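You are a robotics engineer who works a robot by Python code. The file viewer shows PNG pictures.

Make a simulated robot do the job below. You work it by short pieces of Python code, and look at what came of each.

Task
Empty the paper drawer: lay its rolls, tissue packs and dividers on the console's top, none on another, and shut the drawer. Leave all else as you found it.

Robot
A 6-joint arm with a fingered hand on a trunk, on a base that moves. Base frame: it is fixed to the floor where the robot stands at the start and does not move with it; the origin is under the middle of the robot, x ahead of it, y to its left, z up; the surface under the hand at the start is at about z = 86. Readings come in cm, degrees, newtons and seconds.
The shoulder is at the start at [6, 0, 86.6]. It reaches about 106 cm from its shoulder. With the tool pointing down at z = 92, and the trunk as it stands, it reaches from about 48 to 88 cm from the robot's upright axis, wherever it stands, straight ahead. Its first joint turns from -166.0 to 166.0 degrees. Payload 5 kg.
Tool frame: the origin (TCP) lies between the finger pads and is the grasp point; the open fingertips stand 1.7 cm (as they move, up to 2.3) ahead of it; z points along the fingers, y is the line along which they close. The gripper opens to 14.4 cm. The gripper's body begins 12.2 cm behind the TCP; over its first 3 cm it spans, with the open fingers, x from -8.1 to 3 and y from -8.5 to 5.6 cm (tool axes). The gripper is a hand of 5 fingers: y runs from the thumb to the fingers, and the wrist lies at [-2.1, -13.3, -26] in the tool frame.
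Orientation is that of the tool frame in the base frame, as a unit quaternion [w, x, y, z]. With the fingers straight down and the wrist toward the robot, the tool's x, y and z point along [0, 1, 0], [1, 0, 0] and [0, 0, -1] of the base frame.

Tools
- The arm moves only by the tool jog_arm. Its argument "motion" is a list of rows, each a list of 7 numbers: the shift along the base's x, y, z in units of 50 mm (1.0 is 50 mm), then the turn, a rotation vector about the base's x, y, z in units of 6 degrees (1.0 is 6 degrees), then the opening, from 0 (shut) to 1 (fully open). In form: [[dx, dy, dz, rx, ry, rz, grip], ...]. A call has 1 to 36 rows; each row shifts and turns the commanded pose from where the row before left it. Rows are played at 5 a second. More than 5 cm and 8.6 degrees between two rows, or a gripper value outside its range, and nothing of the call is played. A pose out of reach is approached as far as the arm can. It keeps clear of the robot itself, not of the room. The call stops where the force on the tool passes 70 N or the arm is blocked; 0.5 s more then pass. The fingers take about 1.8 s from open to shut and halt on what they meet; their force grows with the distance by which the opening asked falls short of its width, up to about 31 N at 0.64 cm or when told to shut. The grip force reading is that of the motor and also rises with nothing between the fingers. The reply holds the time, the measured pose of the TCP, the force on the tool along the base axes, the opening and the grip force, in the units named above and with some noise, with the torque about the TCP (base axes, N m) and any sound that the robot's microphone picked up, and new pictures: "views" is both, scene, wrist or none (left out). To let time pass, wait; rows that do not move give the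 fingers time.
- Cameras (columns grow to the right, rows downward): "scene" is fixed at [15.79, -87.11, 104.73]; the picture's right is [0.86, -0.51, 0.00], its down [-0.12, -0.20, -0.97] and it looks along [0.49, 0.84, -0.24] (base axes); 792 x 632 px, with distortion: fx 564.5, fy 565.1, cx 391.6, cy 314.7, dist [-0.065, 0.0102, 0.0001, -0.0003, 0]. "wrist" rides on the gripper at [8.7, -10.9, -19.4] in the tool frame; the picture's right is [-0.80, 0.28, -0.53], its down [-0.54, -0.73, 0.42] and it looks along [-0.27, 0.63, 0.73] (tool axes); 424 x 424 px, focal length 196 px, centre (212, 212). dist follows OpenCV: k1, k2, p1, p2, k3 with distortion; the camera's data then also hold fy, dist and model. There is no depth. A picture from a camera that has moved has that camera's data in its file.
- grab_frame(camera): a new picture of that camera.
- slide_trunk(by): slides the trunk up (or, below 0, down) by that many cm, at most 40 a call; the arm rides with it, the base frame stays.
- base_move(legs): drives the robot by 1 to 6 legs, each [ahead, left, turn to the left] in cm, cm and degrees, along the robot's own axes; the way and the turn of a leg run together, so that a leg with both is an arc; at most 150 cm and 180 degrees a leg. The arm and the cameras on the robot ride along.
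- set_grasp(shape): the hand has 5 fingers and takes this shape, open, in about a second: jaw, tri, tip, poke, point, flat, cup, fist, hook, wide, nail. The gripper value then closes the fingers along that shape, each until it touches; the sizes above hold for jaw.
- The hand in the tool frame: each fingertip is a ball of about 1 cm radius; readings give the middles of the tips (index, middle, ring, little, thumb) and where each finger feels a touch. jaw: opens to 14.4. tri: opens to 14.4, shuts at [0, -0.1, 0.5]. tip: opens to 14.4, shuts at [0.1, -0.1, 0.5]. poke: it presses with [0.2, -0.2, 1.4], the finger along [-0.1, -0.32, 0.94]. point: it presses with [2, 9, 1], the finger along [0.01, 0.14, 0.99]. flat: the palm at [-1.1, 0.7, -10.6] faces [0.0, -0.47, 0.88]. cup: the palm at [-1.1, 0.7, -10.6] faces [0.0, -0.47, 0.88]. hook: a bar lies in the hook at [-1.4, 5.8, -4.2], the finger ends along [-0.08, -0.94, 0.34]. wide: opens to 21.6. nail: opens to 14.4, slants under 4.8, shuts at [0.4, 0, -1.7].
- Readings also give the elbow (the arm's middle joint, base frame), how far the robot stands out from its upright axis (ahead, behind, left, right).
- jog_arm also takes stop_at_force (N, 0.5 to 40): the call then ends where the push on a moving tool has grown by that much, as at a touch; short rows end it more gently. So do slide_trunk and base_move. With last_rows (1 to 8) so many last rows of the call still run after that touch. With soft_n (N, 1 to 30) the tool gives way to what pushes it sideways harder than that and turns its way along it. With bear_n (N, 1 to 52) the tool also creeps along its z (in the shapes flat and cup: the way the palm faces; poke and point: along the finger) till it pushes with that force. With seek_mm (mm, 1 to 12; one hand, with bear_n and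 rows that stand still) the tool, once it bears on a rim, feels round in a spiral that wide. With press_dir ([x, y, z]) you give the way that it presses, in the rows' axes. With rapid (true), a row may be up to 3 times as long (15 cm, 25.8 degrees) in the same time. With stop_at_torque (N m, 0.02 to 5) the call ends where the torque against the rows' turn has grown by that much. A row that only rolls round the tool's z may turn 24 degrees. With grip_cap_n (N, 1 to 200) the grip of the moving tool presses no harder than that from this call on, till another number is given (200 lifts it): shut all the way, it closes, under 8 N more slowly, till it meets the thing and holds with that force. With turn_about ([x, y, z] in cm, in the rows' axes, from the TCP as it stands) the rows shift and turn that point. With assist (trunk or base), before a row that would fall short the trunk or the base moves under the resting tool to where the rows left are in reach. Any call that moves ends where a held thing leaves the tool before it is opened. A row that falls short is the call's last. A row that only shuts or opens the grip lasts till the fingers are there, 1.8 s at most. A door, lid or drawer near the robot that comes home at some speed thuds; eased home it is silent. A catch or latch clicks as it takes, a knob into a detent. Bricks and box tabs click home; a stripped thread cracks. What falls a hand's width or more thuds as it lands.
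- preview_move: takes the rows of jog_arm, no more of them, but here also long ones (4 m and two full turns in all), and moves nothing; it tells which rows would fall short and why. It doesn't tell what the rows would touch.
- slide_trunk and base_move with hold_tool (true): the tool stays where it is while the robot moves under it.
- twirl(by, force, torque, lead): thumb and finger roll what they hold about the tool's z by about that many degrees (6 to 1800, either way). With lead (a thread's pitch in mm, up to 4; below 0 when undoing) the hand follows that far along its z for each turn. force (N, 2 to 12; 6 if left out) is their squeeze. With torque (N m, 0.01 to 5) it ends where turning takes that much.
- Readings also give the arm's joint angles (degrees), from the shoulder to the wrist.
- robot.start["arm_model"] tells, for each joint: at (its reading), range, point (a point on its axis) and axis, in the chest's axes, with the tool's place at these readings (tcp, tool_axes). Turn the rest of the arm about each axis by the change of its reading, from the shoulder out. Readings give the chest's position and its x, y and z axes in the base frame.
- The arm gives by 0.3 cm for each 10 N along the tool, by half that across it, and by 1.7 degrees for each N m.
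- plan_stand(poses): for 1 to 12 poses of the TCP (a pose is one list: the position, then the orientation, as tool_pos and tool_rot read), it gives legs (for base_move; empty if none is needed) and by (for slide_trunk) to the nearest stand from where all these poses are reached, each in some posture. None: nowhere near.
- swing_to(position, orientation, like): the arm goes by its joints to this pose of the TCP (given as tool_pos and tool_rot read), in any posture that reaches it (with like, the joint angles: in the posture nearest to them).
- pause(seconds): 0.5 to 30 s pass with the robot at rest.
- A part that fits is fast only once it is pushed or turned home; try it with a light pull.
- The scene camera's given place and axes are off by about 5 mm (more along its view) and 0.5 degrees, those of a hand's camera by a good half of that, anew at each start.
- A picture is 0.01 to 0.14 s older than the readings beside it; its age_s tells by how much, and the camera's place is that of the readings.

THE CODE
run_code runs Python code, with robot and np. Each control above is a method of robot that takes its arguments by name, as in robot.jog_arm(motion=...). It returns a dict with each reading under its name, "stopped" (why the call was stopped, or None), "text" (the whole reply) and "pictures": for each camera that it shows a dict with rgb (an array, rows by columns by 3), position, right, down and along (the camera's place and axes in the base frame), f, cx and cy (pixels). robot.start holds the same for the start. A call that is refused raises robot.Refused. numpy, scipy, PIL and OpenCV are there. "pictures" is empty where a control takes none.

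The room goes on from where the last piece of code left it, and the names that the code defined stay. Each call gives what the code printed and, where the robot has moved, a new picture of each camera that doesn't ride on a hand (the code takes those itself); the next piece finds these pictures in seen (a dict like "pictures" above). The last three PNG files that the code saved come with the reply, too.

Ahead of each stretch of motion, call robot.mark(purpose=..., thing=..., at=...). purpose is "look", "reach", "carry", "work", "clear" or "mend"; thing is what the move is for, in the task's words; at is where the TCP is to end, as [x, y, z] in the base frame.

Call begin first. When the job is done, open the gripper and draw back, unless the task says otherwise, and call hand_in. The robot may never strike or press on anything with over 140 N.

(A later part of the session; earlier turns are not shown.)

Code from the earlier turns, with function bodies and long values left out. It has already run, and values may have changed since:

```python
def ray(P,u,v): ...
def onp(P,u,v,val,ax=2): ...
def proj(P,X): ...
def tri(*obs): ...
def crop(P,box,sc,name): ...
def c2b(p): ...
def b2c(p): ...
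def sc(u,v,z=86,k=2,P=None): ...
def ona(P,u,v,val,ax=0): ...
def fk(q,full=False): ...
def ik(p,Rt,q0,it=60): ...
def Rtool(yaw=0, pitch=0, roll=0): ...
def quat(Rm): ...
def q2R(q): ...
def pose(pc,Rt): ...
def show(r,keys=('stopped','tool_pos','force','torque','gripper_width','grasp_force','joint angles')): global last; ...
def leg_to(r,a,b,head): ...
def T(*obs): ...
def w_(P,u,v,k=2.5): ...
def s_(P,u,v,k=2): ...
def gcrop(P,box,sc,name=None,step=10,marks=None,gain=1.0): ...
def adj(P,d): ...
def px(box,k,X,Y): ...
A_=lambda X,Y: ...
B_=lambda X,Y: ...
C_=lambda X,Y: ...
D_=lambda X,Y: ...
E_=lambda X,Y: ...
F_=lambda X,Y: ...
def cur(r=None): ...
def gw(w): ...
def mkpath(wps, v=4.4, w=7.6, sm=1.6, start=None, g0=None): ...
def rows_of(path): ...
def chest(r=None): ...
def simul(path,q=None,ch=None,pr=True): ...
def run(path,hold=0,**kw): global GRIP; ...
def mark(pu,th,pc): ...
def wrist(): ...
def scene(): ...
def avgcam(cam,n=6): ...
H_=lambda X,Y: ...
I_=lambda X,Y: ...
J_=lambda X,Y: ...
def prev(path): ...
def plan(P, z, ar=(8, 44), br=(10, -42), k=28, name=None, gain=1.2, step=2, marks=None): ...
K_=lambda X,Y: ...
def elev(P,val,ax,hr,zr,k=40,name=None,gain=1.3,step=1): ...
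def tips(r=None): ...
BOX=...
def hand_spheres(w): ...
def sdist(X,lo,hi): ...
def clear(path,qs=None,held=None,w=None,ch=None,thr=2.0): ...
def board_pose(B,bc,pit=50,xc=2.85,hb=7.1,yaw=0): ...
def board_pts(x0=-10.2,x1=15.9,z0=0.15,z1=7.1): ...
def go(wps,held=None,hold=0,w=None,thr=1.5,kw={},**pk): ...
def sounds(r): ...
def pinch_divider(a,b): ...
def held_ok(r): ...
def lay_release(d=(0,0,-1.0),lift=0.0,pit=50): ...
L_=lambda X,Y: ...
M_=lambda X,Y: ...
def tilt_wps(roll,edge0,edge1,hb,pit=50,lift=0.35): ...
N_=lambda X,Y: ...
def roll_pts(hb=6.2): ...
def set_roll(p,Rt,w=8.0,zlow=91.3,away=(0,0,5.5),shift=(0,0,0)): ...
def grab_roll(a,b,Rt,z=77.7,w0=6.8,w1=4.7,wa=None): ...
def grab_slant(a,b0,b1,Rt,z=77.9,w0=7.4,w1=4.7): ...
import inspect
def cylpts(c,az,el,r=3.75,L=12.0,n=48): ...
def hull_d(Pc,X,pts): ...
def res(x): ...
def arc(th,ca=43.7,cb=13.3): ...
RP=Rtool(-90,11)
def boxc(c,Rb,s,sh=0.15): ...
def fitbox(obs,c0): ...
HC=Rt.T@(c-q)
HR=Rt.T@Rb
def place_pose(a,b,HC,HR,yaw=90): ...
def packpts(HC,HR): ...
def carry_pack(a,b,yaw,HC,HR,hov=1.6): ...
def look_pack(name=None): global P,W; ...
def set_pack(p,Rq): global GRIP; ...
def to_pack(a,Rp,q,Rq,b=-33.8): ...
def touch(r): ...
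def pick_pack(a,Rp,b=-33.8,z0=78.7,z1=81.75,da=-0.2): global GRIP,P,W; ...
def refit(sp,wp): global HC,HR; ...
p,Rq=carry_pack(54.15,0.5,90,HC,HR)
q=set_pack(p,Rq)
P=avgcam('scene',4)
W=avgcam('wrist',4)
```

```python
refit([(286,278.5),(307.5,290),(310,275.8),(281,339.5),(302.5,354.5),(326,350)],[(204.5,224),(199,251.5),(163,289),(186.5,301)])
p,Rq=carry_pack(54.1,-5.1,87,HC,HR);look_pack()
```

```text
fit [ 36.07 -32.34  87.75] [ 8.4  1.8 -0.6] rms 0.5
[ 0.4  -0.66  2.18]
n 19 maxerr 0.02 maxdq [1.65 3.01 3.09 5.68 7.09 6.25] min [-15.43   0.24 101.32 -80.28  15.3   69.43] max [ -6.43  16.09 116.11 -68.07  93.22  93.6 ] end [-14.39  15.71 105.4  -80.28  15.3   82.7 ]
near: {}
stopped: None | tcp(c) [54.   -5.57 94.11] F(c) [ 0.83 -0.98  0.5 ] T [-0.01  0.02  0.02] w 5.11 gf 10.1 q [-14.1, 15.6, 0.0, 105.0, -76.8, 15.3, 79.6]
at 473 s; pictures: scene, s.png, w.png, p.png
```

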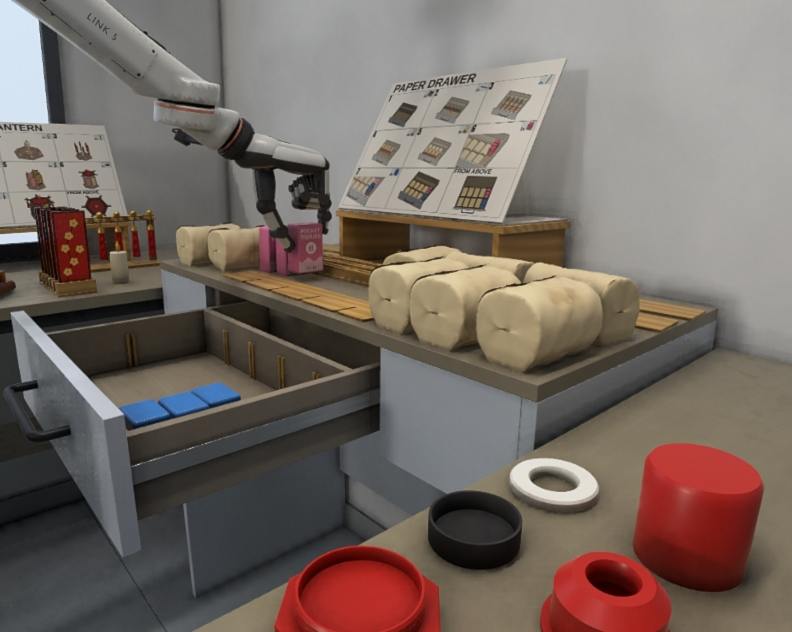

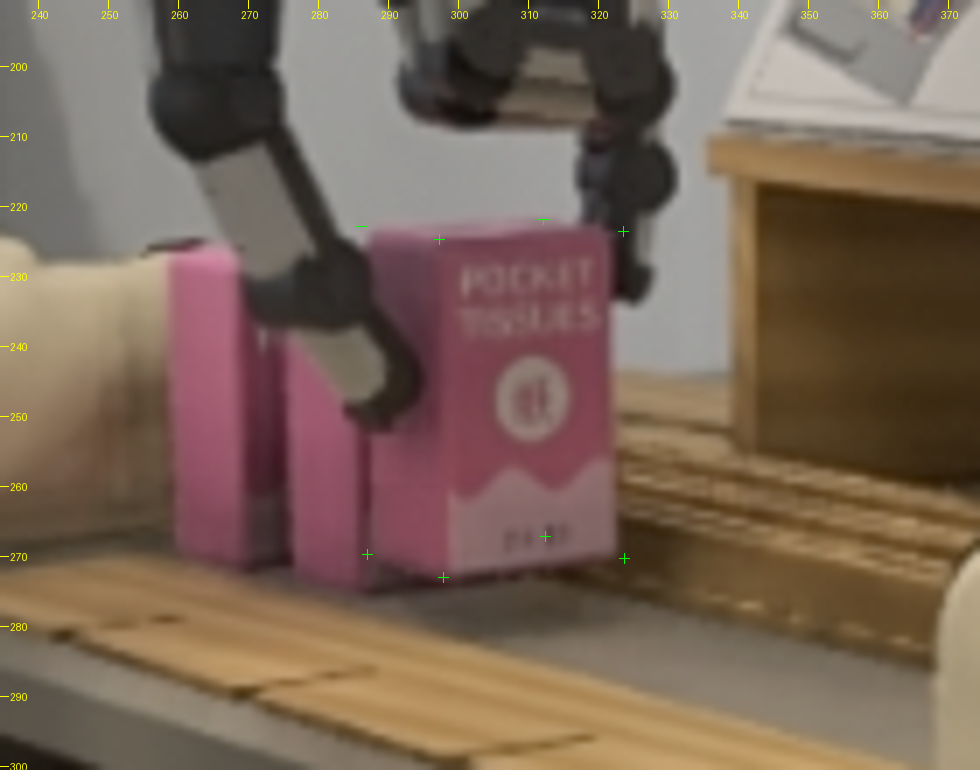

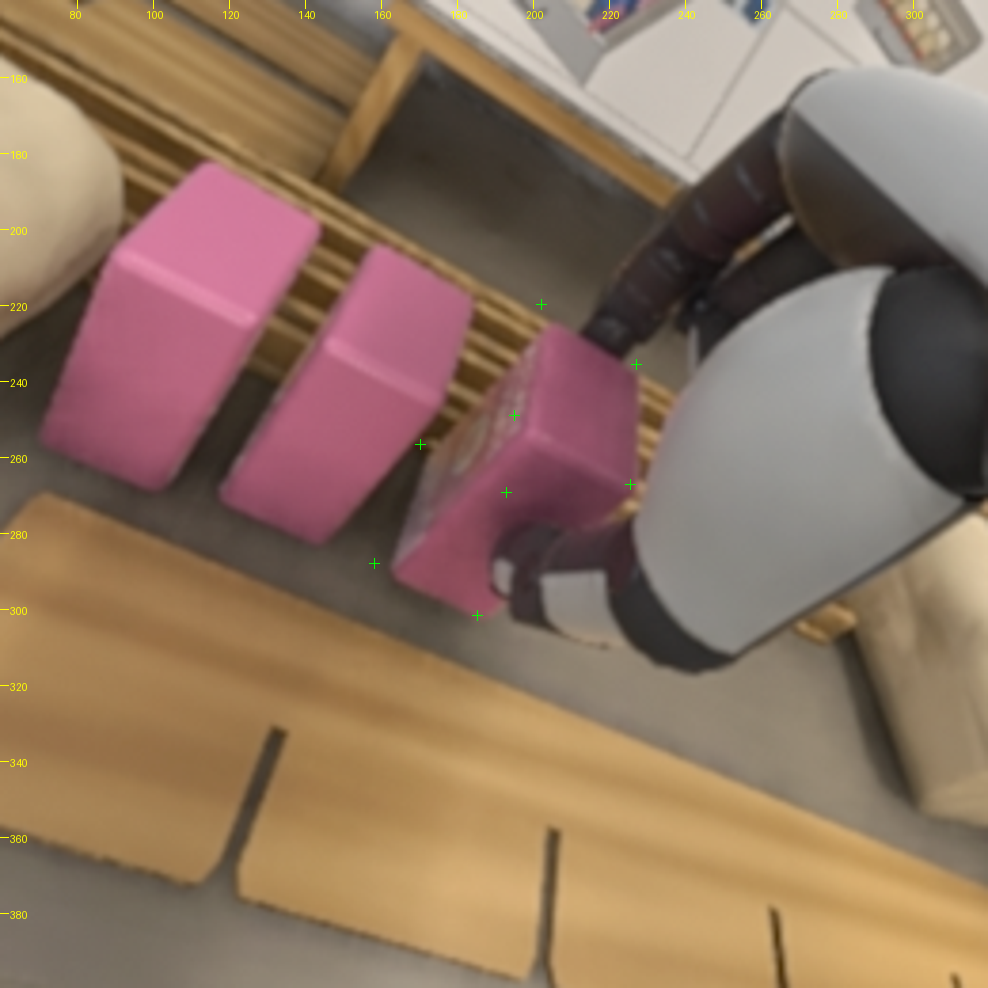

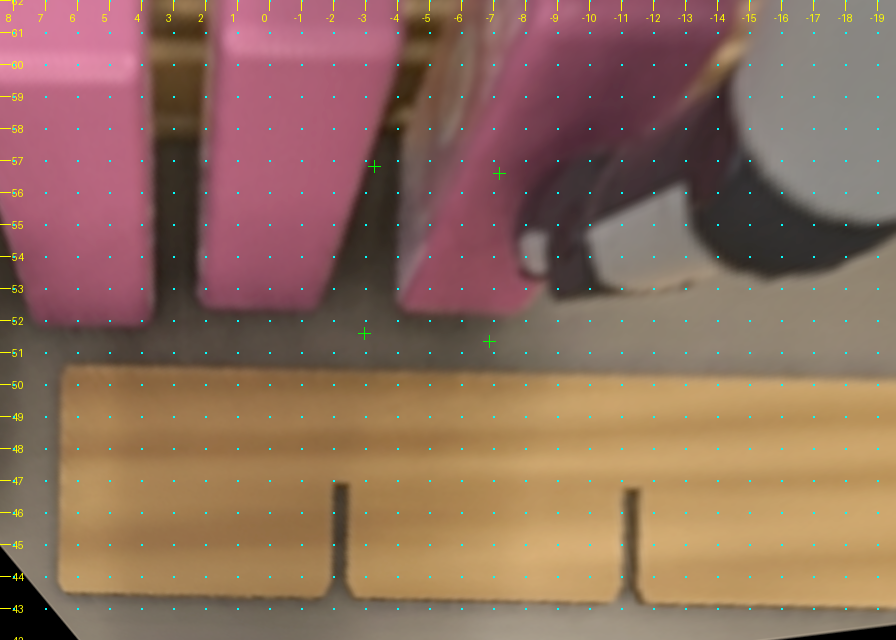

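```python
q=set_pack(p,Rq);BOX['pack3']=([51.5,-7.2,86],[57,-3,94.45])
r=to_pack(23.05,RP,q,Rq)
P=avgcam('scene',4);W=avgcam('wrist',4)
gcrop(P,(130,190,400,440),3.6,'s.png',gain=1.2)
plan(W,80.95,ar=(8,30),br=(-24,-42),k=34,name='p.png',step=1);print(tips())
plan(P,80.95,ar=(8,30),br=(-24,-42),k=34,name='p2.png',step=1)
```

```text
stopped: stopped in row 7: the force on the tool changed by as much as was asked; the commanded pose now lies on the row's line, as far along as the tool got | tcp(c) [54.2  -5.52 92.71] F(c) [-0.37 -0.34  0.  ] T [ 0.    0.01 -0.01] w 5.13 gf 9.9 q [-14.3, 16.6, 0.0, 106.2, -88.3, 15.0, 90.7]
n 20 maxerr 0.02 maxdq [2.69 4.52 5.47 7.74 6.8  8.2 ] min [-19.89 -13.52 104.72 -88.36  15.05  69.33] max [ -6.5   17.03 134.2  -67.96  80.43 108.34] end [ -6.5    3.3  132.26 -76.05  77.   108.34]
near: {'pack3': (1.0, 'h7', 2)}
stopped: None | tcp(c) [ 22.6  -33.98  84.72] F(c) [-0.4   0.59 -1.  ] T [ 0.01  0.01 -0.01] w 8.09 gf 0.1 q [-6.3, 2.3, 0.0, 133.3, -76.5, 76.8, 108.6]
[[ 22.56 -39.11  85.24]
 [ 21.38 -32.18  91.19]
 [ 19.08 -31.52  92.18]
 [ 17.29 -31.05  93.09]
 [ 22.56 -29.04  83.31]]
at 481 s; pictures: scene, s.png, p.png, p2.png
```

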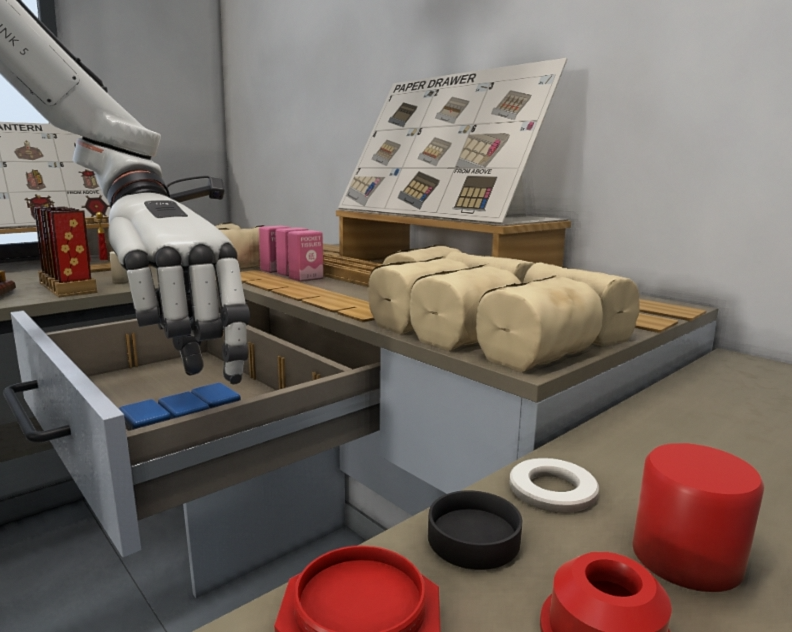

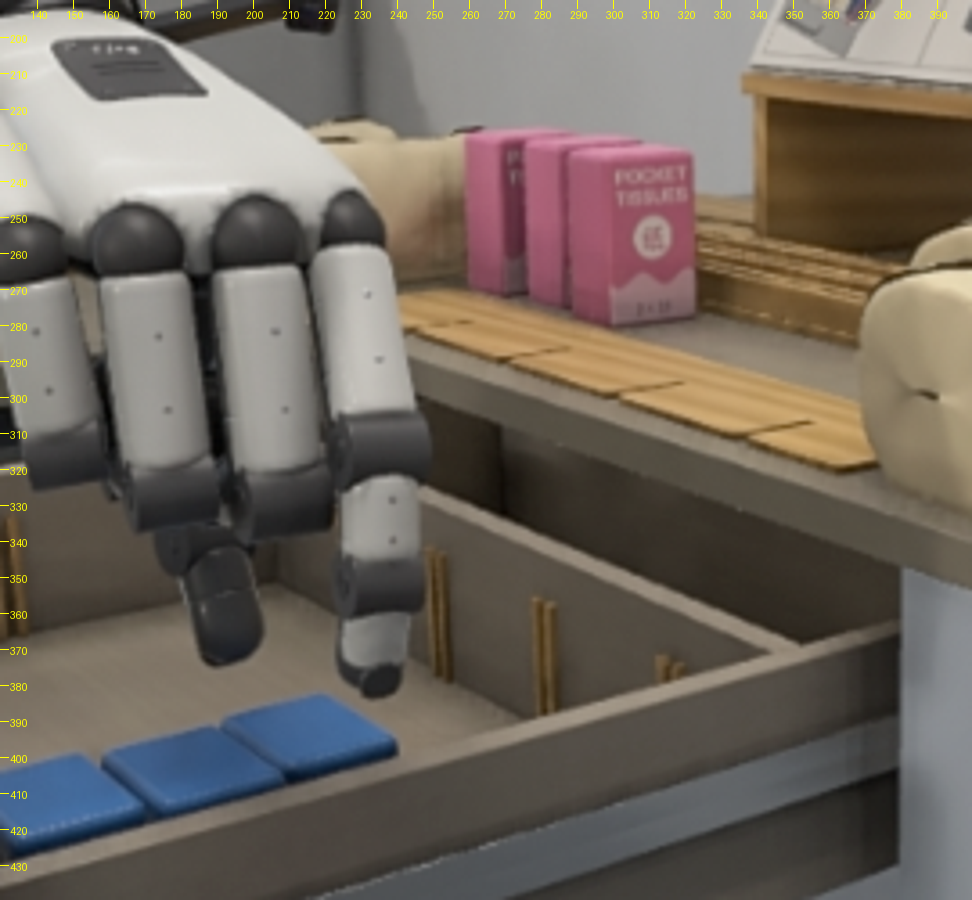

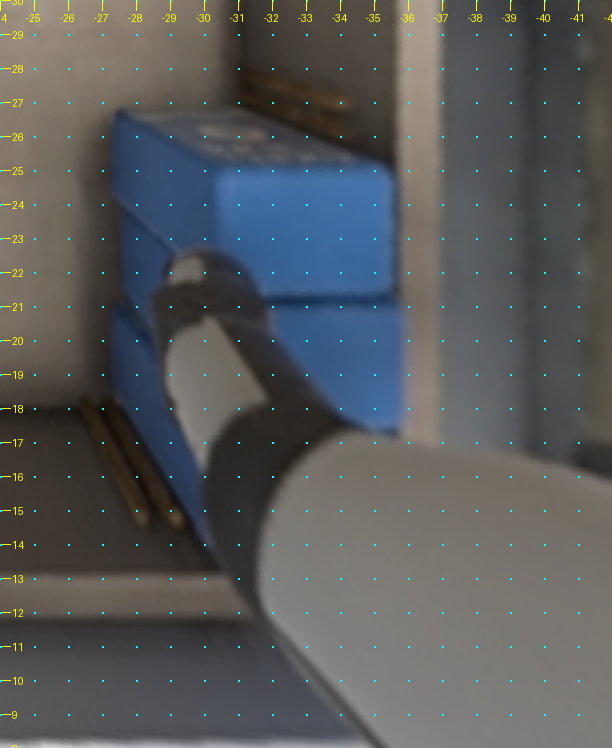

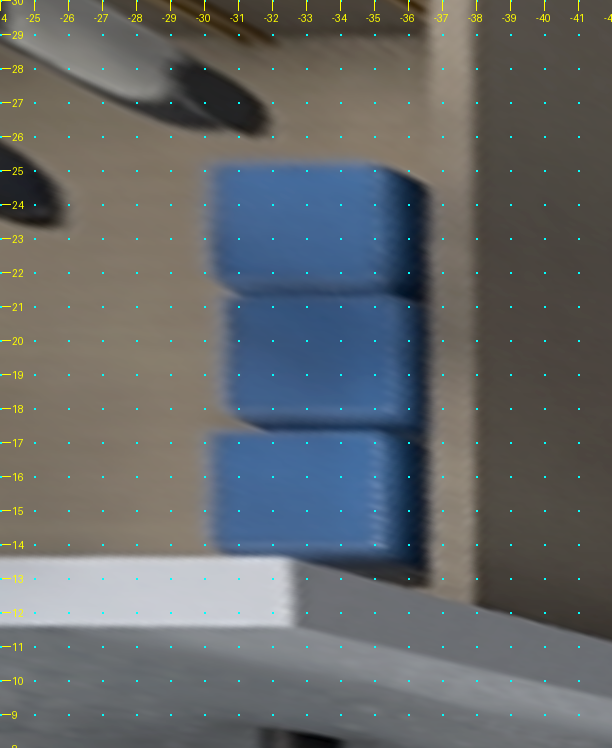

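```python
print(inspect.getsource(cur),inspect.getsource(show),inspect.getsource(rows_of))
g=robot.grab_frame(camera='wrist');print(g.keys());print(g['text'][:400]);print(cur()[0])
```

```text
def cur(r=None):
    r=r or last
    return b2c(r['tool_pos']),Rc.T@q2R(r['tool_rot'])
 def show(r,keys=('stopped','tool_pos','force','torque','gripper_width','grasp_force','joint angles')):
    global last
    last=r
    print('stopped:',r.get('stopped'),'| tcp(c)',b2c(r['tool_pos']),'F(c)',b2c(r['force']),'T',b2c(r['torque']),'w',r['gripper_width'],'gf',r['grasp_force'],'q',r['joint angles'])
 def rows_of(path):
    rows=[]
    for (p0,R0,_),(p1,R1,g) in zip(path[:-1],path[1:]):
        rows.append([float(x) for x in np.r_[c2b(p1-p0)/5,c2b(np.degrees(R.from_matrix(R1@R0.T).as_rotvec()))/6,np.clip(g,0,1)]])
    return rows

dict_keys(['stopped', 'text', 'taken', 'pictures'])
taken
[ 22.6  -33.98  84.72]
at 481 s; pictures: none, as the robot has not moved
```

```python
def settle():
    g=robot.grab_frame(camera='wrist')['pictures']['wrist']
    A=np.array([g['right'],g['down'],g['along']]).T
    C=np.array([[-0.80,0.28,-0.53],[-0.54,-0.73,0.42],[-0.27,0.63,0.73]]).T
    Rb_=q2R(last['tool_rot'])
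    t=np.array(g['position'])-Rb_@np.array([8.7,-10.9,-19.4]);print('settled',b2c(t),'last',cur()[0]);return t
t=settle()
```

```text
settled [ 22.72 -33.98  84.59] last [ 22.6  -33.98  84.72]
at 481 s; pictures: none, as the robot has not moved
```

```python
last['tool_pos']=list(t)
r=pick_pack(23.15,RP,b=-33.75,z0=78.6,z1=81.75,da=0.2)
```

```text
stopped: None | tcp(c) [ 23.23 -33.68  78.71] F(c) [ 0.18 -0.65  0.  ] T [0.01 0.03 0.02] w 8.09 gf 0.1 q [-6.5, 11.2, 0.0, 133.4, -77.8, 70.8, 118.7]
stopped: None | tcp(c) [ 23.22 -33.72  78.72] F(c) [-0.85 -2.28  0.3 ] T [0.06 0.02 0.02] w 5.9 gf 8.2 q [-6.4, 11.2, 0.0, 133.4, -77.7, 70.7, 118.6]
[[ 23.25 -37.72  78.93]
 [ 23.25 -29.73  77.6 ]] ['touch: [[-0.03, 3.25, 0.38], -, -, -, [0.03, -3.25, 0.64]]']
stopped: None | tcp(c) [ 23.31 -33.76  81.68] F(c) [-0.31  6.27 -0.6 ] T [ 0.09 -0.03  0.01] w 5.33 gf 8.3 q [-6.3, 6.8, 0.0, 133.1, -77.0, 73.7, 113.5]
[[ 23.47 -36.86  81.76]
 [ 23.28 -29.57  80.39]] ['touch: [[0.08, 2.31, 0.23], -, -, -, [0.0, -3.58, 0.83]]']
stopped: None | tcp(c) [ 23.34 -32.77  90.08] F(c) [ 0.29 -0.06 -0.8 ] T [-0.01 -0.03  0.  ] w 5.29 gf 9.6 q [-7.9, -2.1, 0.0, 128.5, -75.2, 85.3, 98.2]
[[ 23.29 -36.11  90.17]
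 [ 23.34 -28.9   88.9 ]] ['touch: [[0.05, 2.66, 0.2], -, -, -, [0.01, -3.15, 0.68]]']
at 495 s; pictures: scene, s.png, w.png
```

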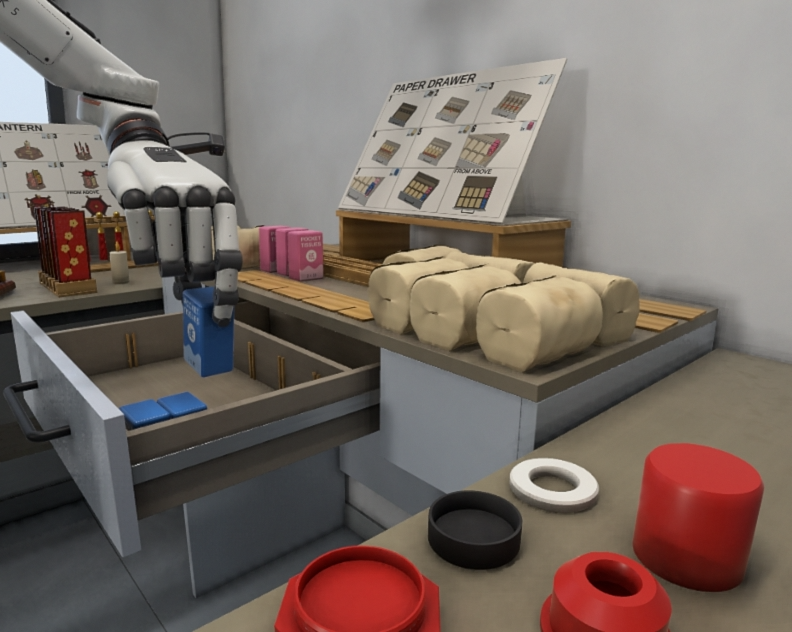

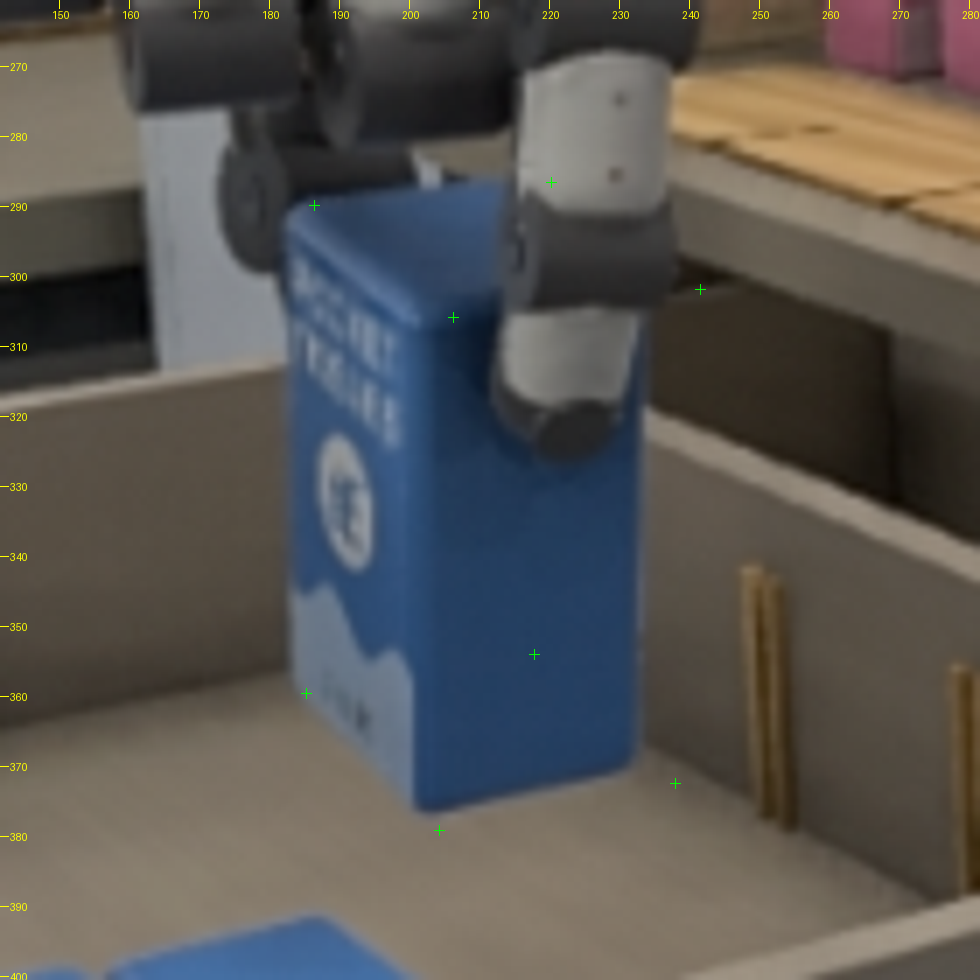

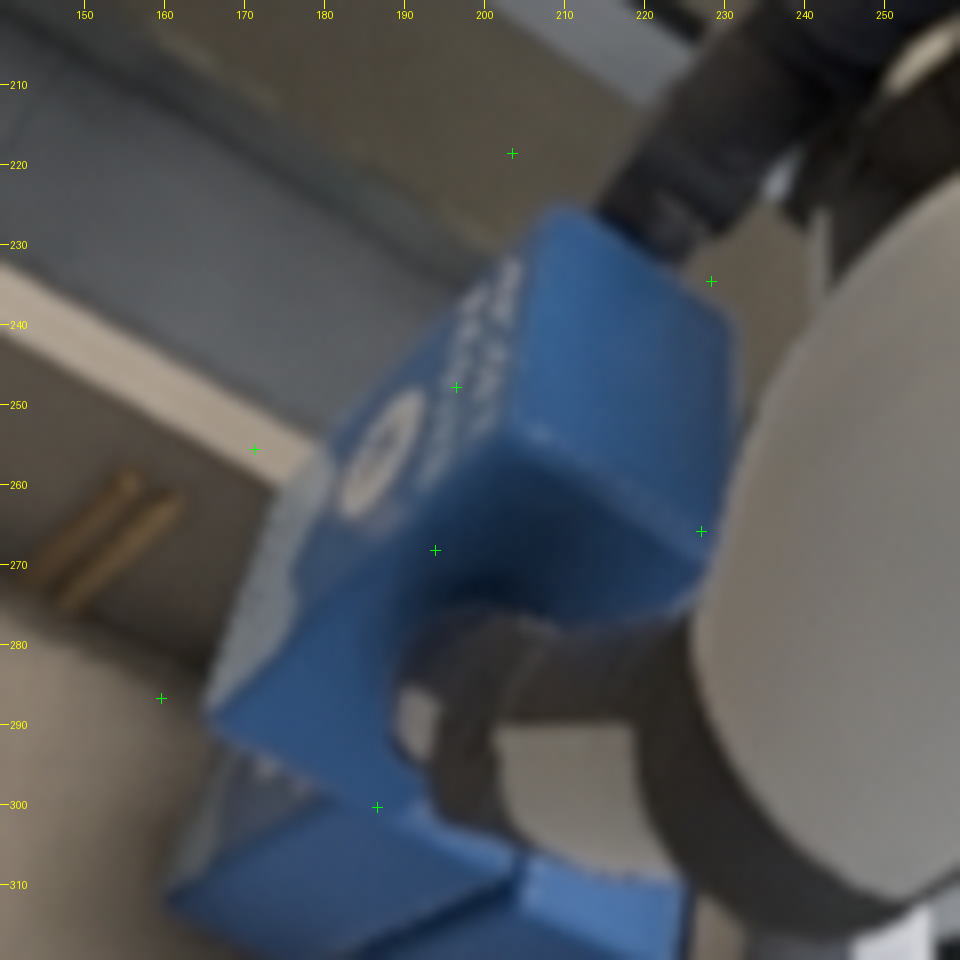

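```python
refit([(183,291),(201,306),None,(183.5,358.5),(201.5,376),(232,370)],[(209,225.5),(203,254),(165.5,289),None])
p,Rq=carry_pack(53.95,-10.8,81,HC,HR);look_pack()
```

```text
fit [ 23.22 -32.3   87.94] [ 8.2  0.3 -0.5] rms 0.76
[-0.11 -0.87  2.01]
n 18 maxerr 0.01 maxdq [1.45 2.89 2.9  4.32 7.22 4.95] min [-13.94  -3.55 104.63 -79.36  20.33  69.75] max [ -7.7   15.26 128.55 -69.97  92.28  98.22] end [-11.72  15.26 105.63 -79.36  20.33  80.36]
near: {}
stopped: None | tcp(c) [ 54.03 -10.59  94.01] F(c) [0.39 0.43 0.3 ] T [0.   0.01 0.01] w 5.3 gf 10.0 q [-11.8, 15.1, 0.0, 105.9, -79.8, 20.1, 80.7]
at 499 s; pictures: scene, s.png, w.png, p.png
```

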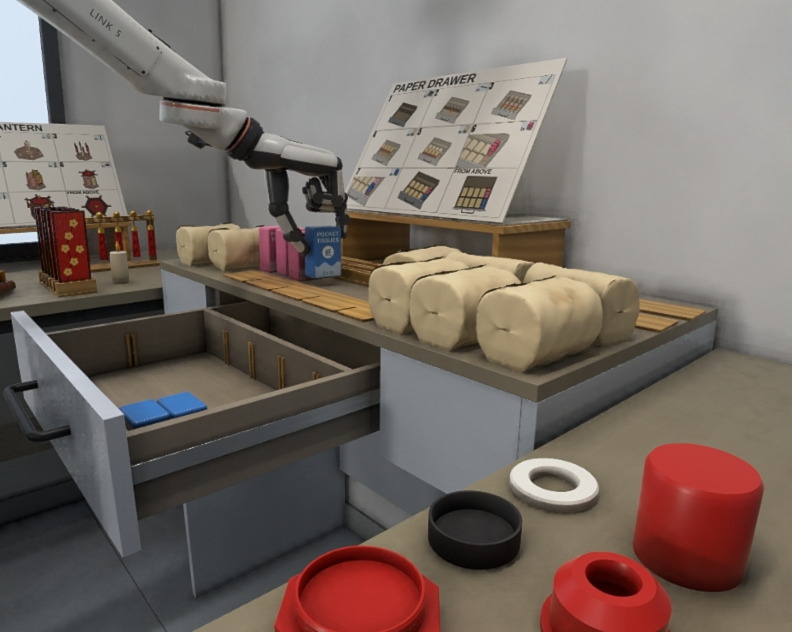

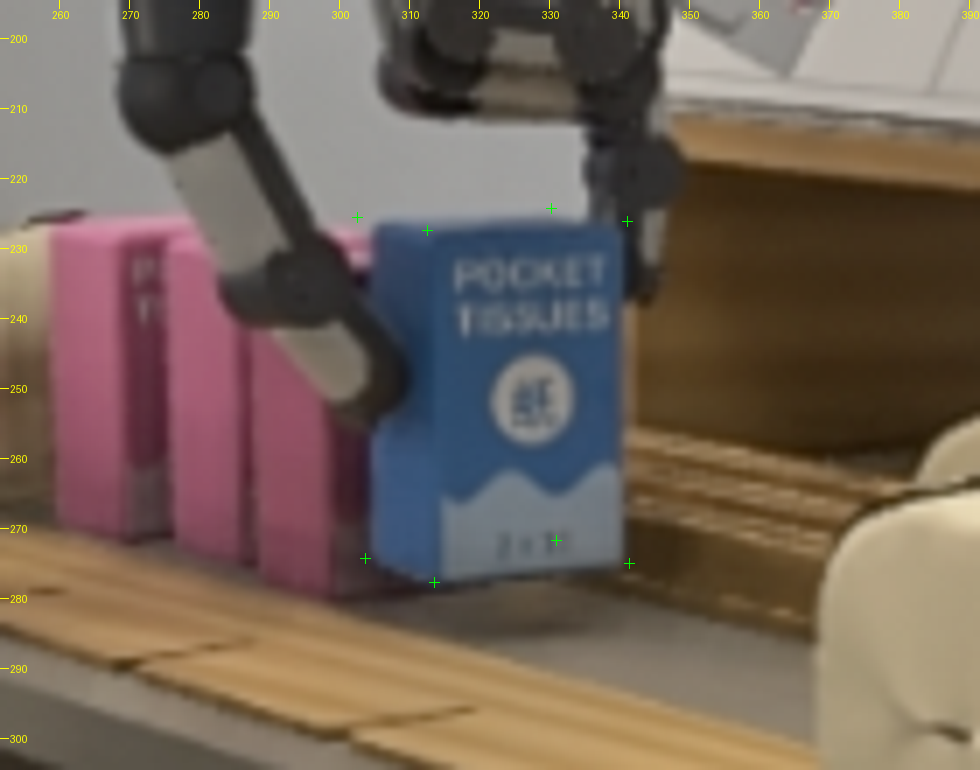

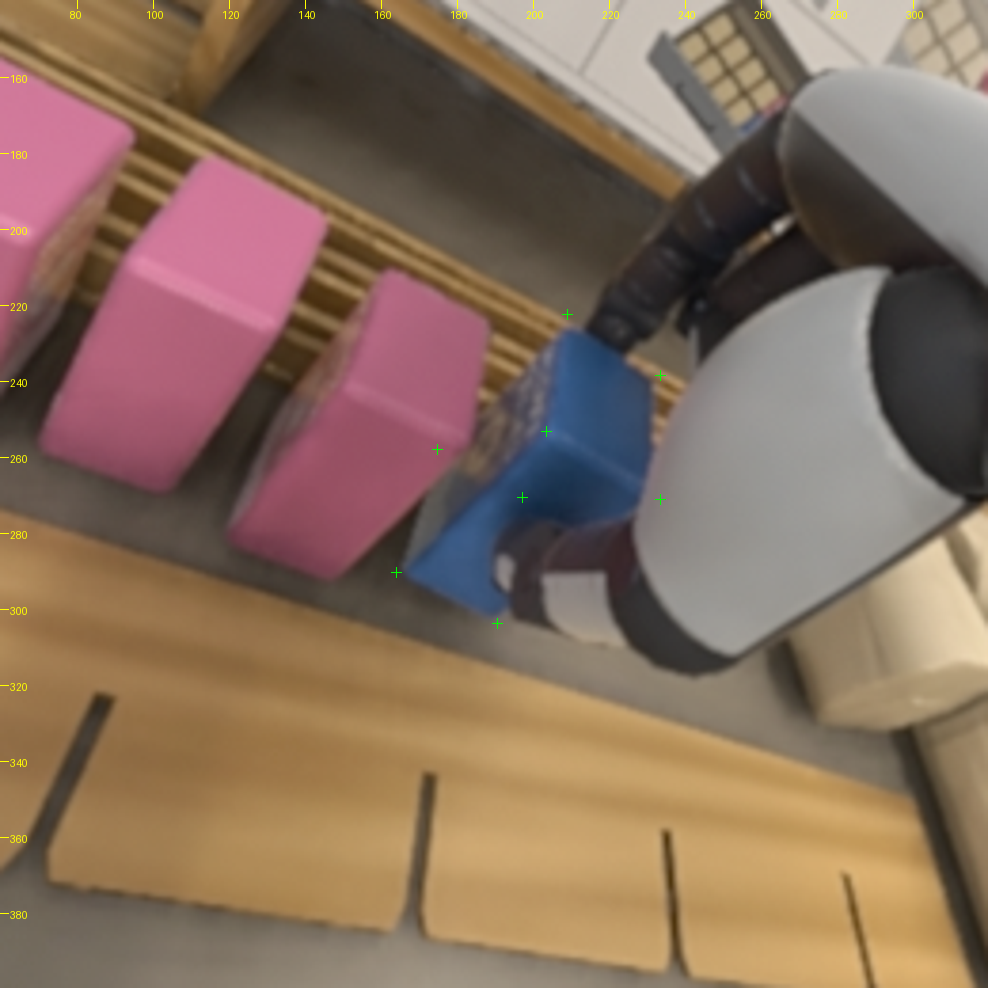

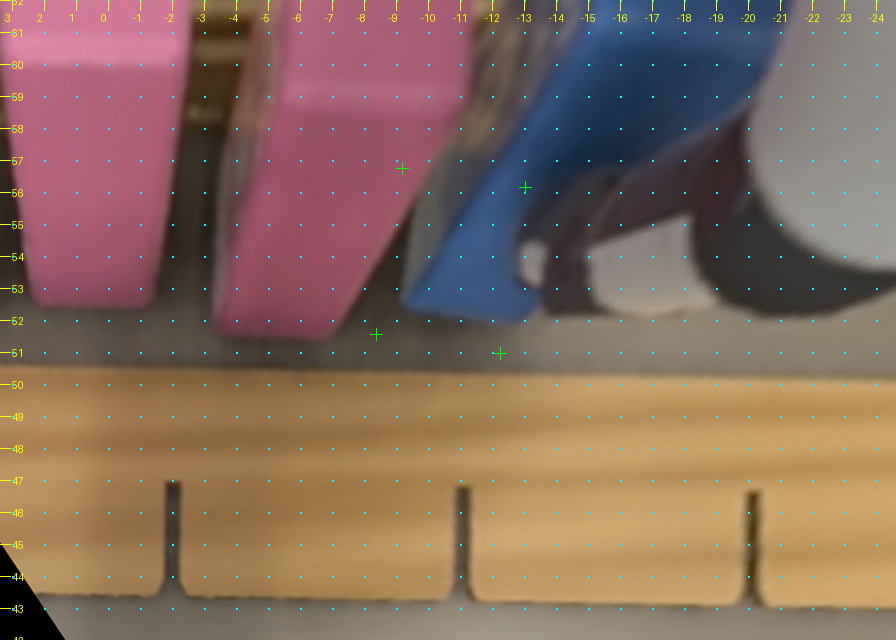

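```python
for nm,uv in (('little',(207,365)),('ring',(231,376)),('middle',(256,379))):
    print(nm,[ona(P,uv[0],uv[1],bb,1) for bb in (-37,-38.5)],'TCP (28.48,-33.73,78.92)')
q=set_pack(p,Rq);BOX['pack4']=([51,-13.2,86],[57,-8.4,94.45])
r=to_pack(19.25,RP,q,Rq)
P=avgcam('scene',4);W=avgcam('wrist',4)
gcrop(P,(80,190,400,460),3.2,'s.png',gain=1.2)
plan(W,80.95,ar=(8,30),br=(-24,-42),k=34,name='p.png',step=1);print(tips());t=settle()
```

```text
little [array([ 20.93, -37.  ,  85.8 ]), array([ 20.29, -38.5 ,  86.35])] TCP (28.48,-33.73,78.92)
ring [array([ 23.46, -37.  ,  84.02]), array([ 22.75, -38.5 ,  84.62])] TCP (28.48,-33.73,78.92)
middle [array([ 26.34, -37.  ,  83.  ]), array([ 25.54, -38.5 ,  83.63])] TCP (28.48,-33.73,78.92)
stopped: stopped in row 7: the force on the tool changed by as much as was asked; the commanded pose now lies on the row's line, as far along as the tool got | tcp(c) [ 54.34 -10.67  92.31] F(c) [ 0.57 -0.72  0.6 ] T [-0.05  0.02 -0.01] w 4.95 gf 10.2 q [-11.7, 16.5, 0.0, 106.5, -86.4, 19.7, 88.4]
n 20 maxerr 0.01 maxdq [2.61 4.77 5.67 5.82 6.25 6.55] min [-19.25 -18.6  105.17 -87.02  20.01  71.42] max [ -7.12  16.88 138.91 -71.42  80.75 109.5 ] end [ -7.12  -2.25 138.71 -75.99  76.78 109.5 ]
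near: {'pack4': (0.3, 'h7', 2)}
stopped: None | tcp(c) [ 19.09 -34.    84.71] F(c) [ 0.28 -0.16  0.5 ] T [ 0.03 -0.04  0.03] w 8.19 gf 0.1 q [-6.9, -3.0, 0.0, 139.1, -76.5, 77.0, 108.9]
[[ 19.16 -39.13  85.08]
 [ 17.95 -32.24  91.2 ]
 [ 15.51 -31.45  92.35]
 [ 13.84 -31.12  93.03]
 [ 19.07 -28.96  83.22]]
settled [ 18.96 -34.12  84.64] last [ 19.09 -34.    84.71]
at 507 s; pictures: scene, s.png, p.png
```

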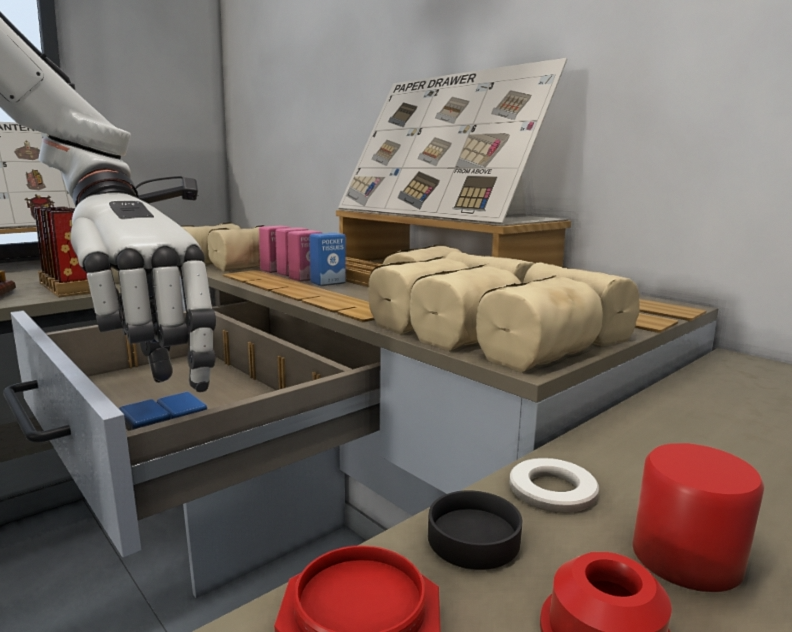

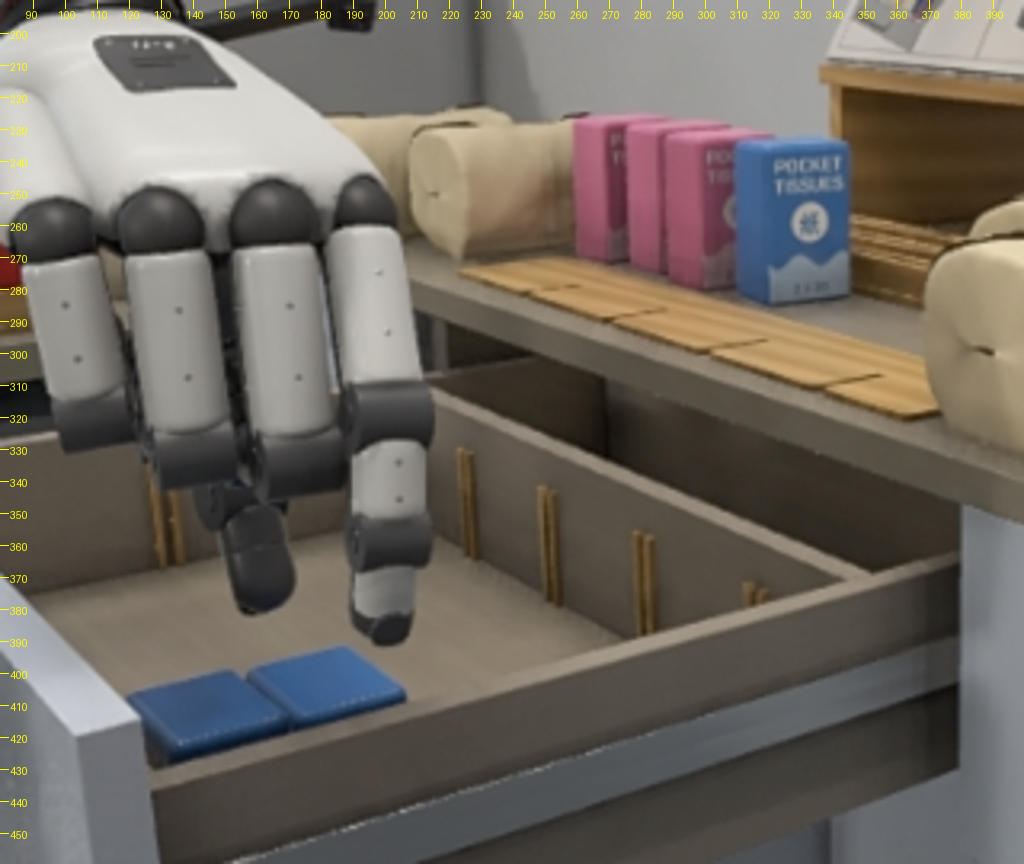

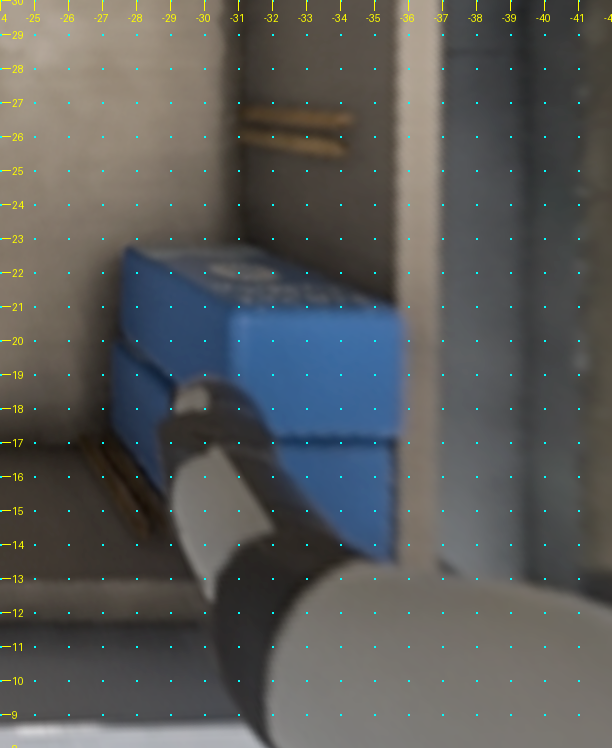

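```python
r=pick_pack(19.15,RP,b=-33.8,z0=78.6,z1=81.75,da=0.4)
```

```text
stopped: None | tcp(c) [ 19.19 -33.74  78.67] F(c) [-0.24  0.86  0.6 ] T [-0.01  0.01  0.01] w 8.19 gf 0.1 q [-7.2, 6.1, 0.0, 140.3, -78.0, 70.0, 121.5]
stopped: None | tcp(c) [ 19.19 -33.77  78.67] F(c) [-1.03 -1.12 -1.4 ] T [ 0.04  0.   -0.02] w 5.92 gf 8.2 q [-7.1, 6.2, 0.0, 140.4, -78.0, 69.8, 121.6]
[[ 19.13 -37.85  78.86]
 [ 19.25 -29.76  77.47]] ['touch: [[-0.01, 3.17, 0.41], -, -, -, [0.04, -3.32, 0.58]]']
stopped: None | tcp(c) [ 19.08 -33.88  81.7 ] F(c) [ 0.54  5.91 -1.2 ] T [0.09 0.01 0.01] w 5.44 gf 7.9 q [-6.6, 1.2, 0.0, 139.7, -76.2, 73.0, 114.4]
[[ 19.13 -37.01  81.84]
 [ 19.03 -29.71  80.41]] ['touch: [[0.09, 2.2, 0.2], -, -, -, [0.09, -3.54, 0.75]]']
stopped: None | tcp(c) [ 19.68 -32.56  89.9 ] F(c) [ 1.51  0.93 -0.9 ] T [-0.   -0.02  0.02] w 5.07 gf 9.9 q [-9.2, -7.7, 0.0, 134.8, -75.5, 85.8, 99.3]
[[ 19.77 -35.81  90.02]
 [ 19.65 -28.73  88.69]] ['touch: [[0.09, 2.56, 0.3], -, -, -, [-0.02, -3.08, 0.68]]']
at 521 s; pictures: scene, s.png, w.png
```

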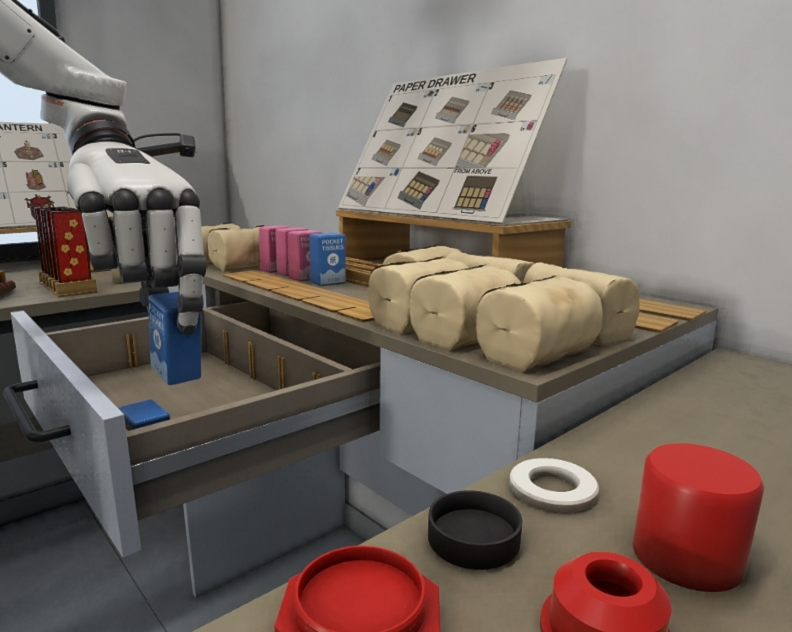

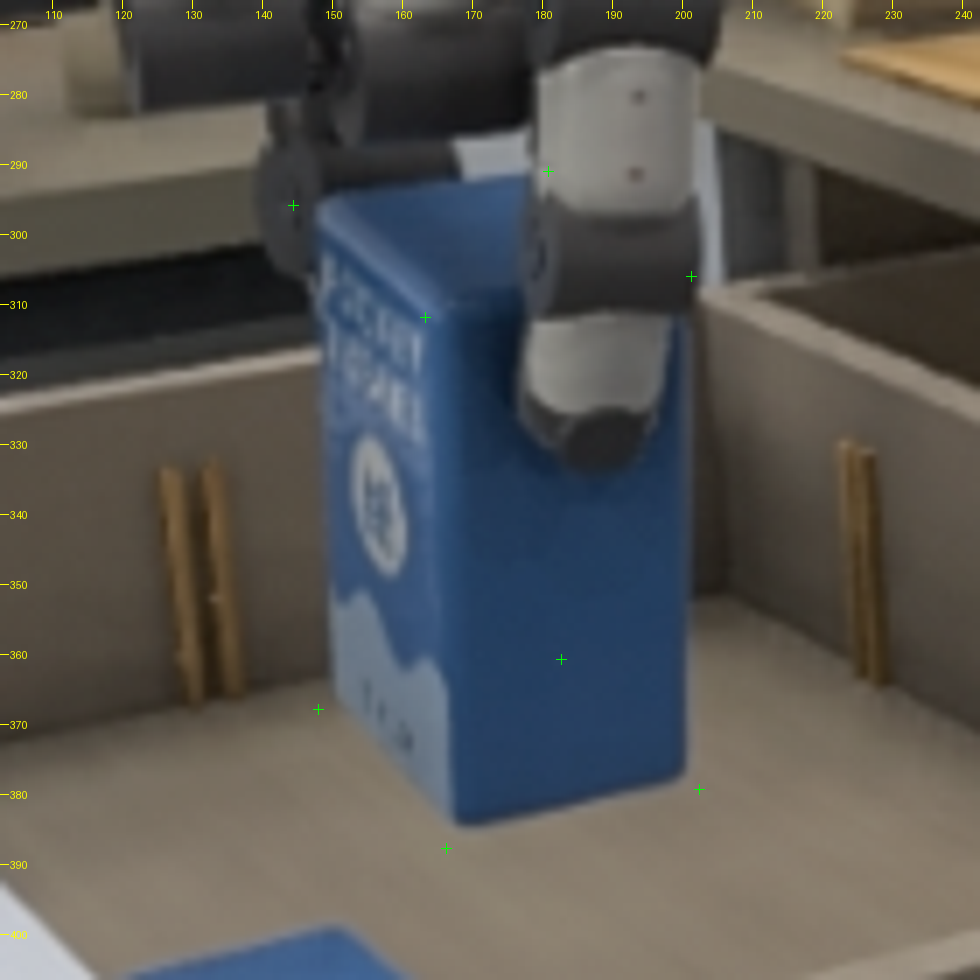

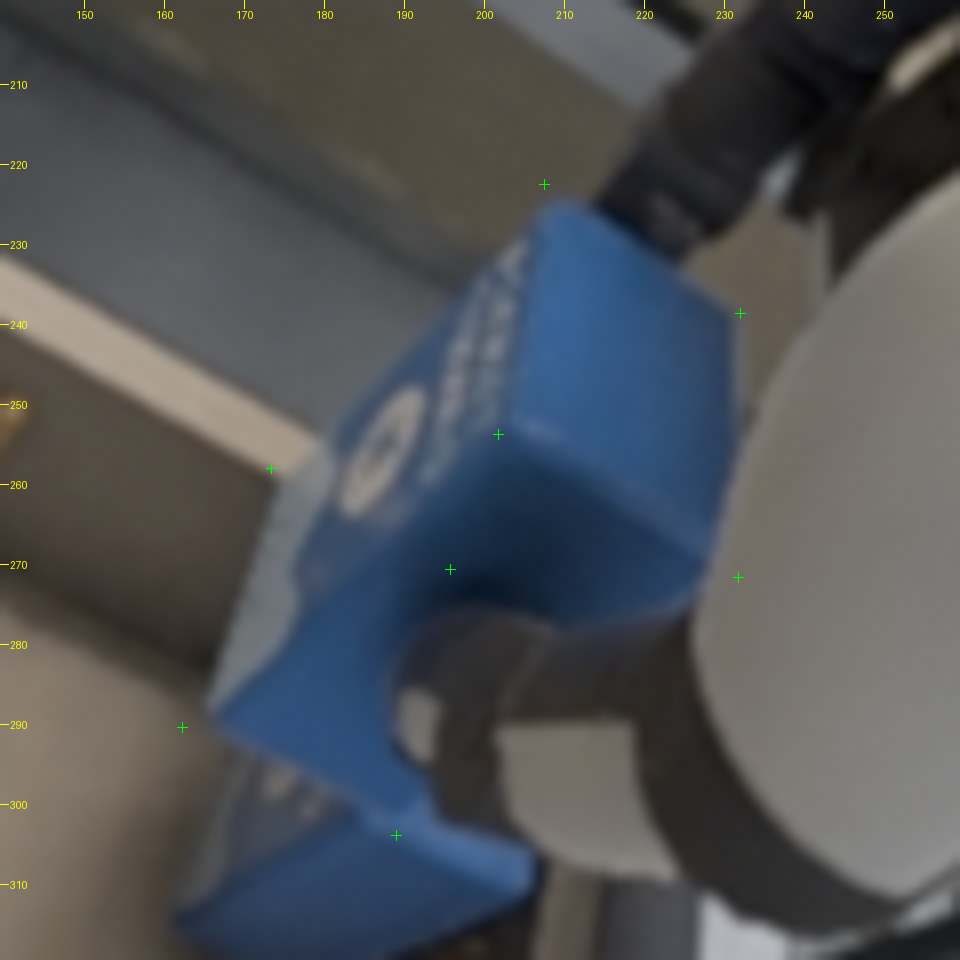

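```python
refit([(148.5,296),(165.5,311.5),None,(150.5,366.5),(167.5,384),(200,377.5)],[(209,225),(203,253.5),(166,289),None])
p,Rq=carry_pack(53.85,-16.4,80,HC,HR);look_pack()
```

```text
fit [ 19.59 -32.18  87.87] [ 7.6  0.7 -0.1] rms 0.71
[-0.1  -0.76  1.92]
n 18 maxerr 0.02 maxdq [1.27 2.8  3.07 5.77 7.86 6.37] min [-13.15  -8.93 106.44 -78.01  14.82  66.09] max [ -5.59  14.28 134.83 -65.51  92.91 100.02] end [ -5.59  14.28 107.41 -78.01  14.82  79.71]
near: {'pack4/held': (0.8, 'held', 16)}
stopped: None | tcp(c) [ 53.86 -16.36  94.07] F(c) [-0.25 -0.26 -1.4 ] T [-0.03 -0.01 -0.04] w 5.06 gf 9.8 q [-5.4, 13.7, 0.0, 107.6, -76.0, 14.5, 77.3]
at 525 s; pictures: scene, s.png, w.png, p.png
```

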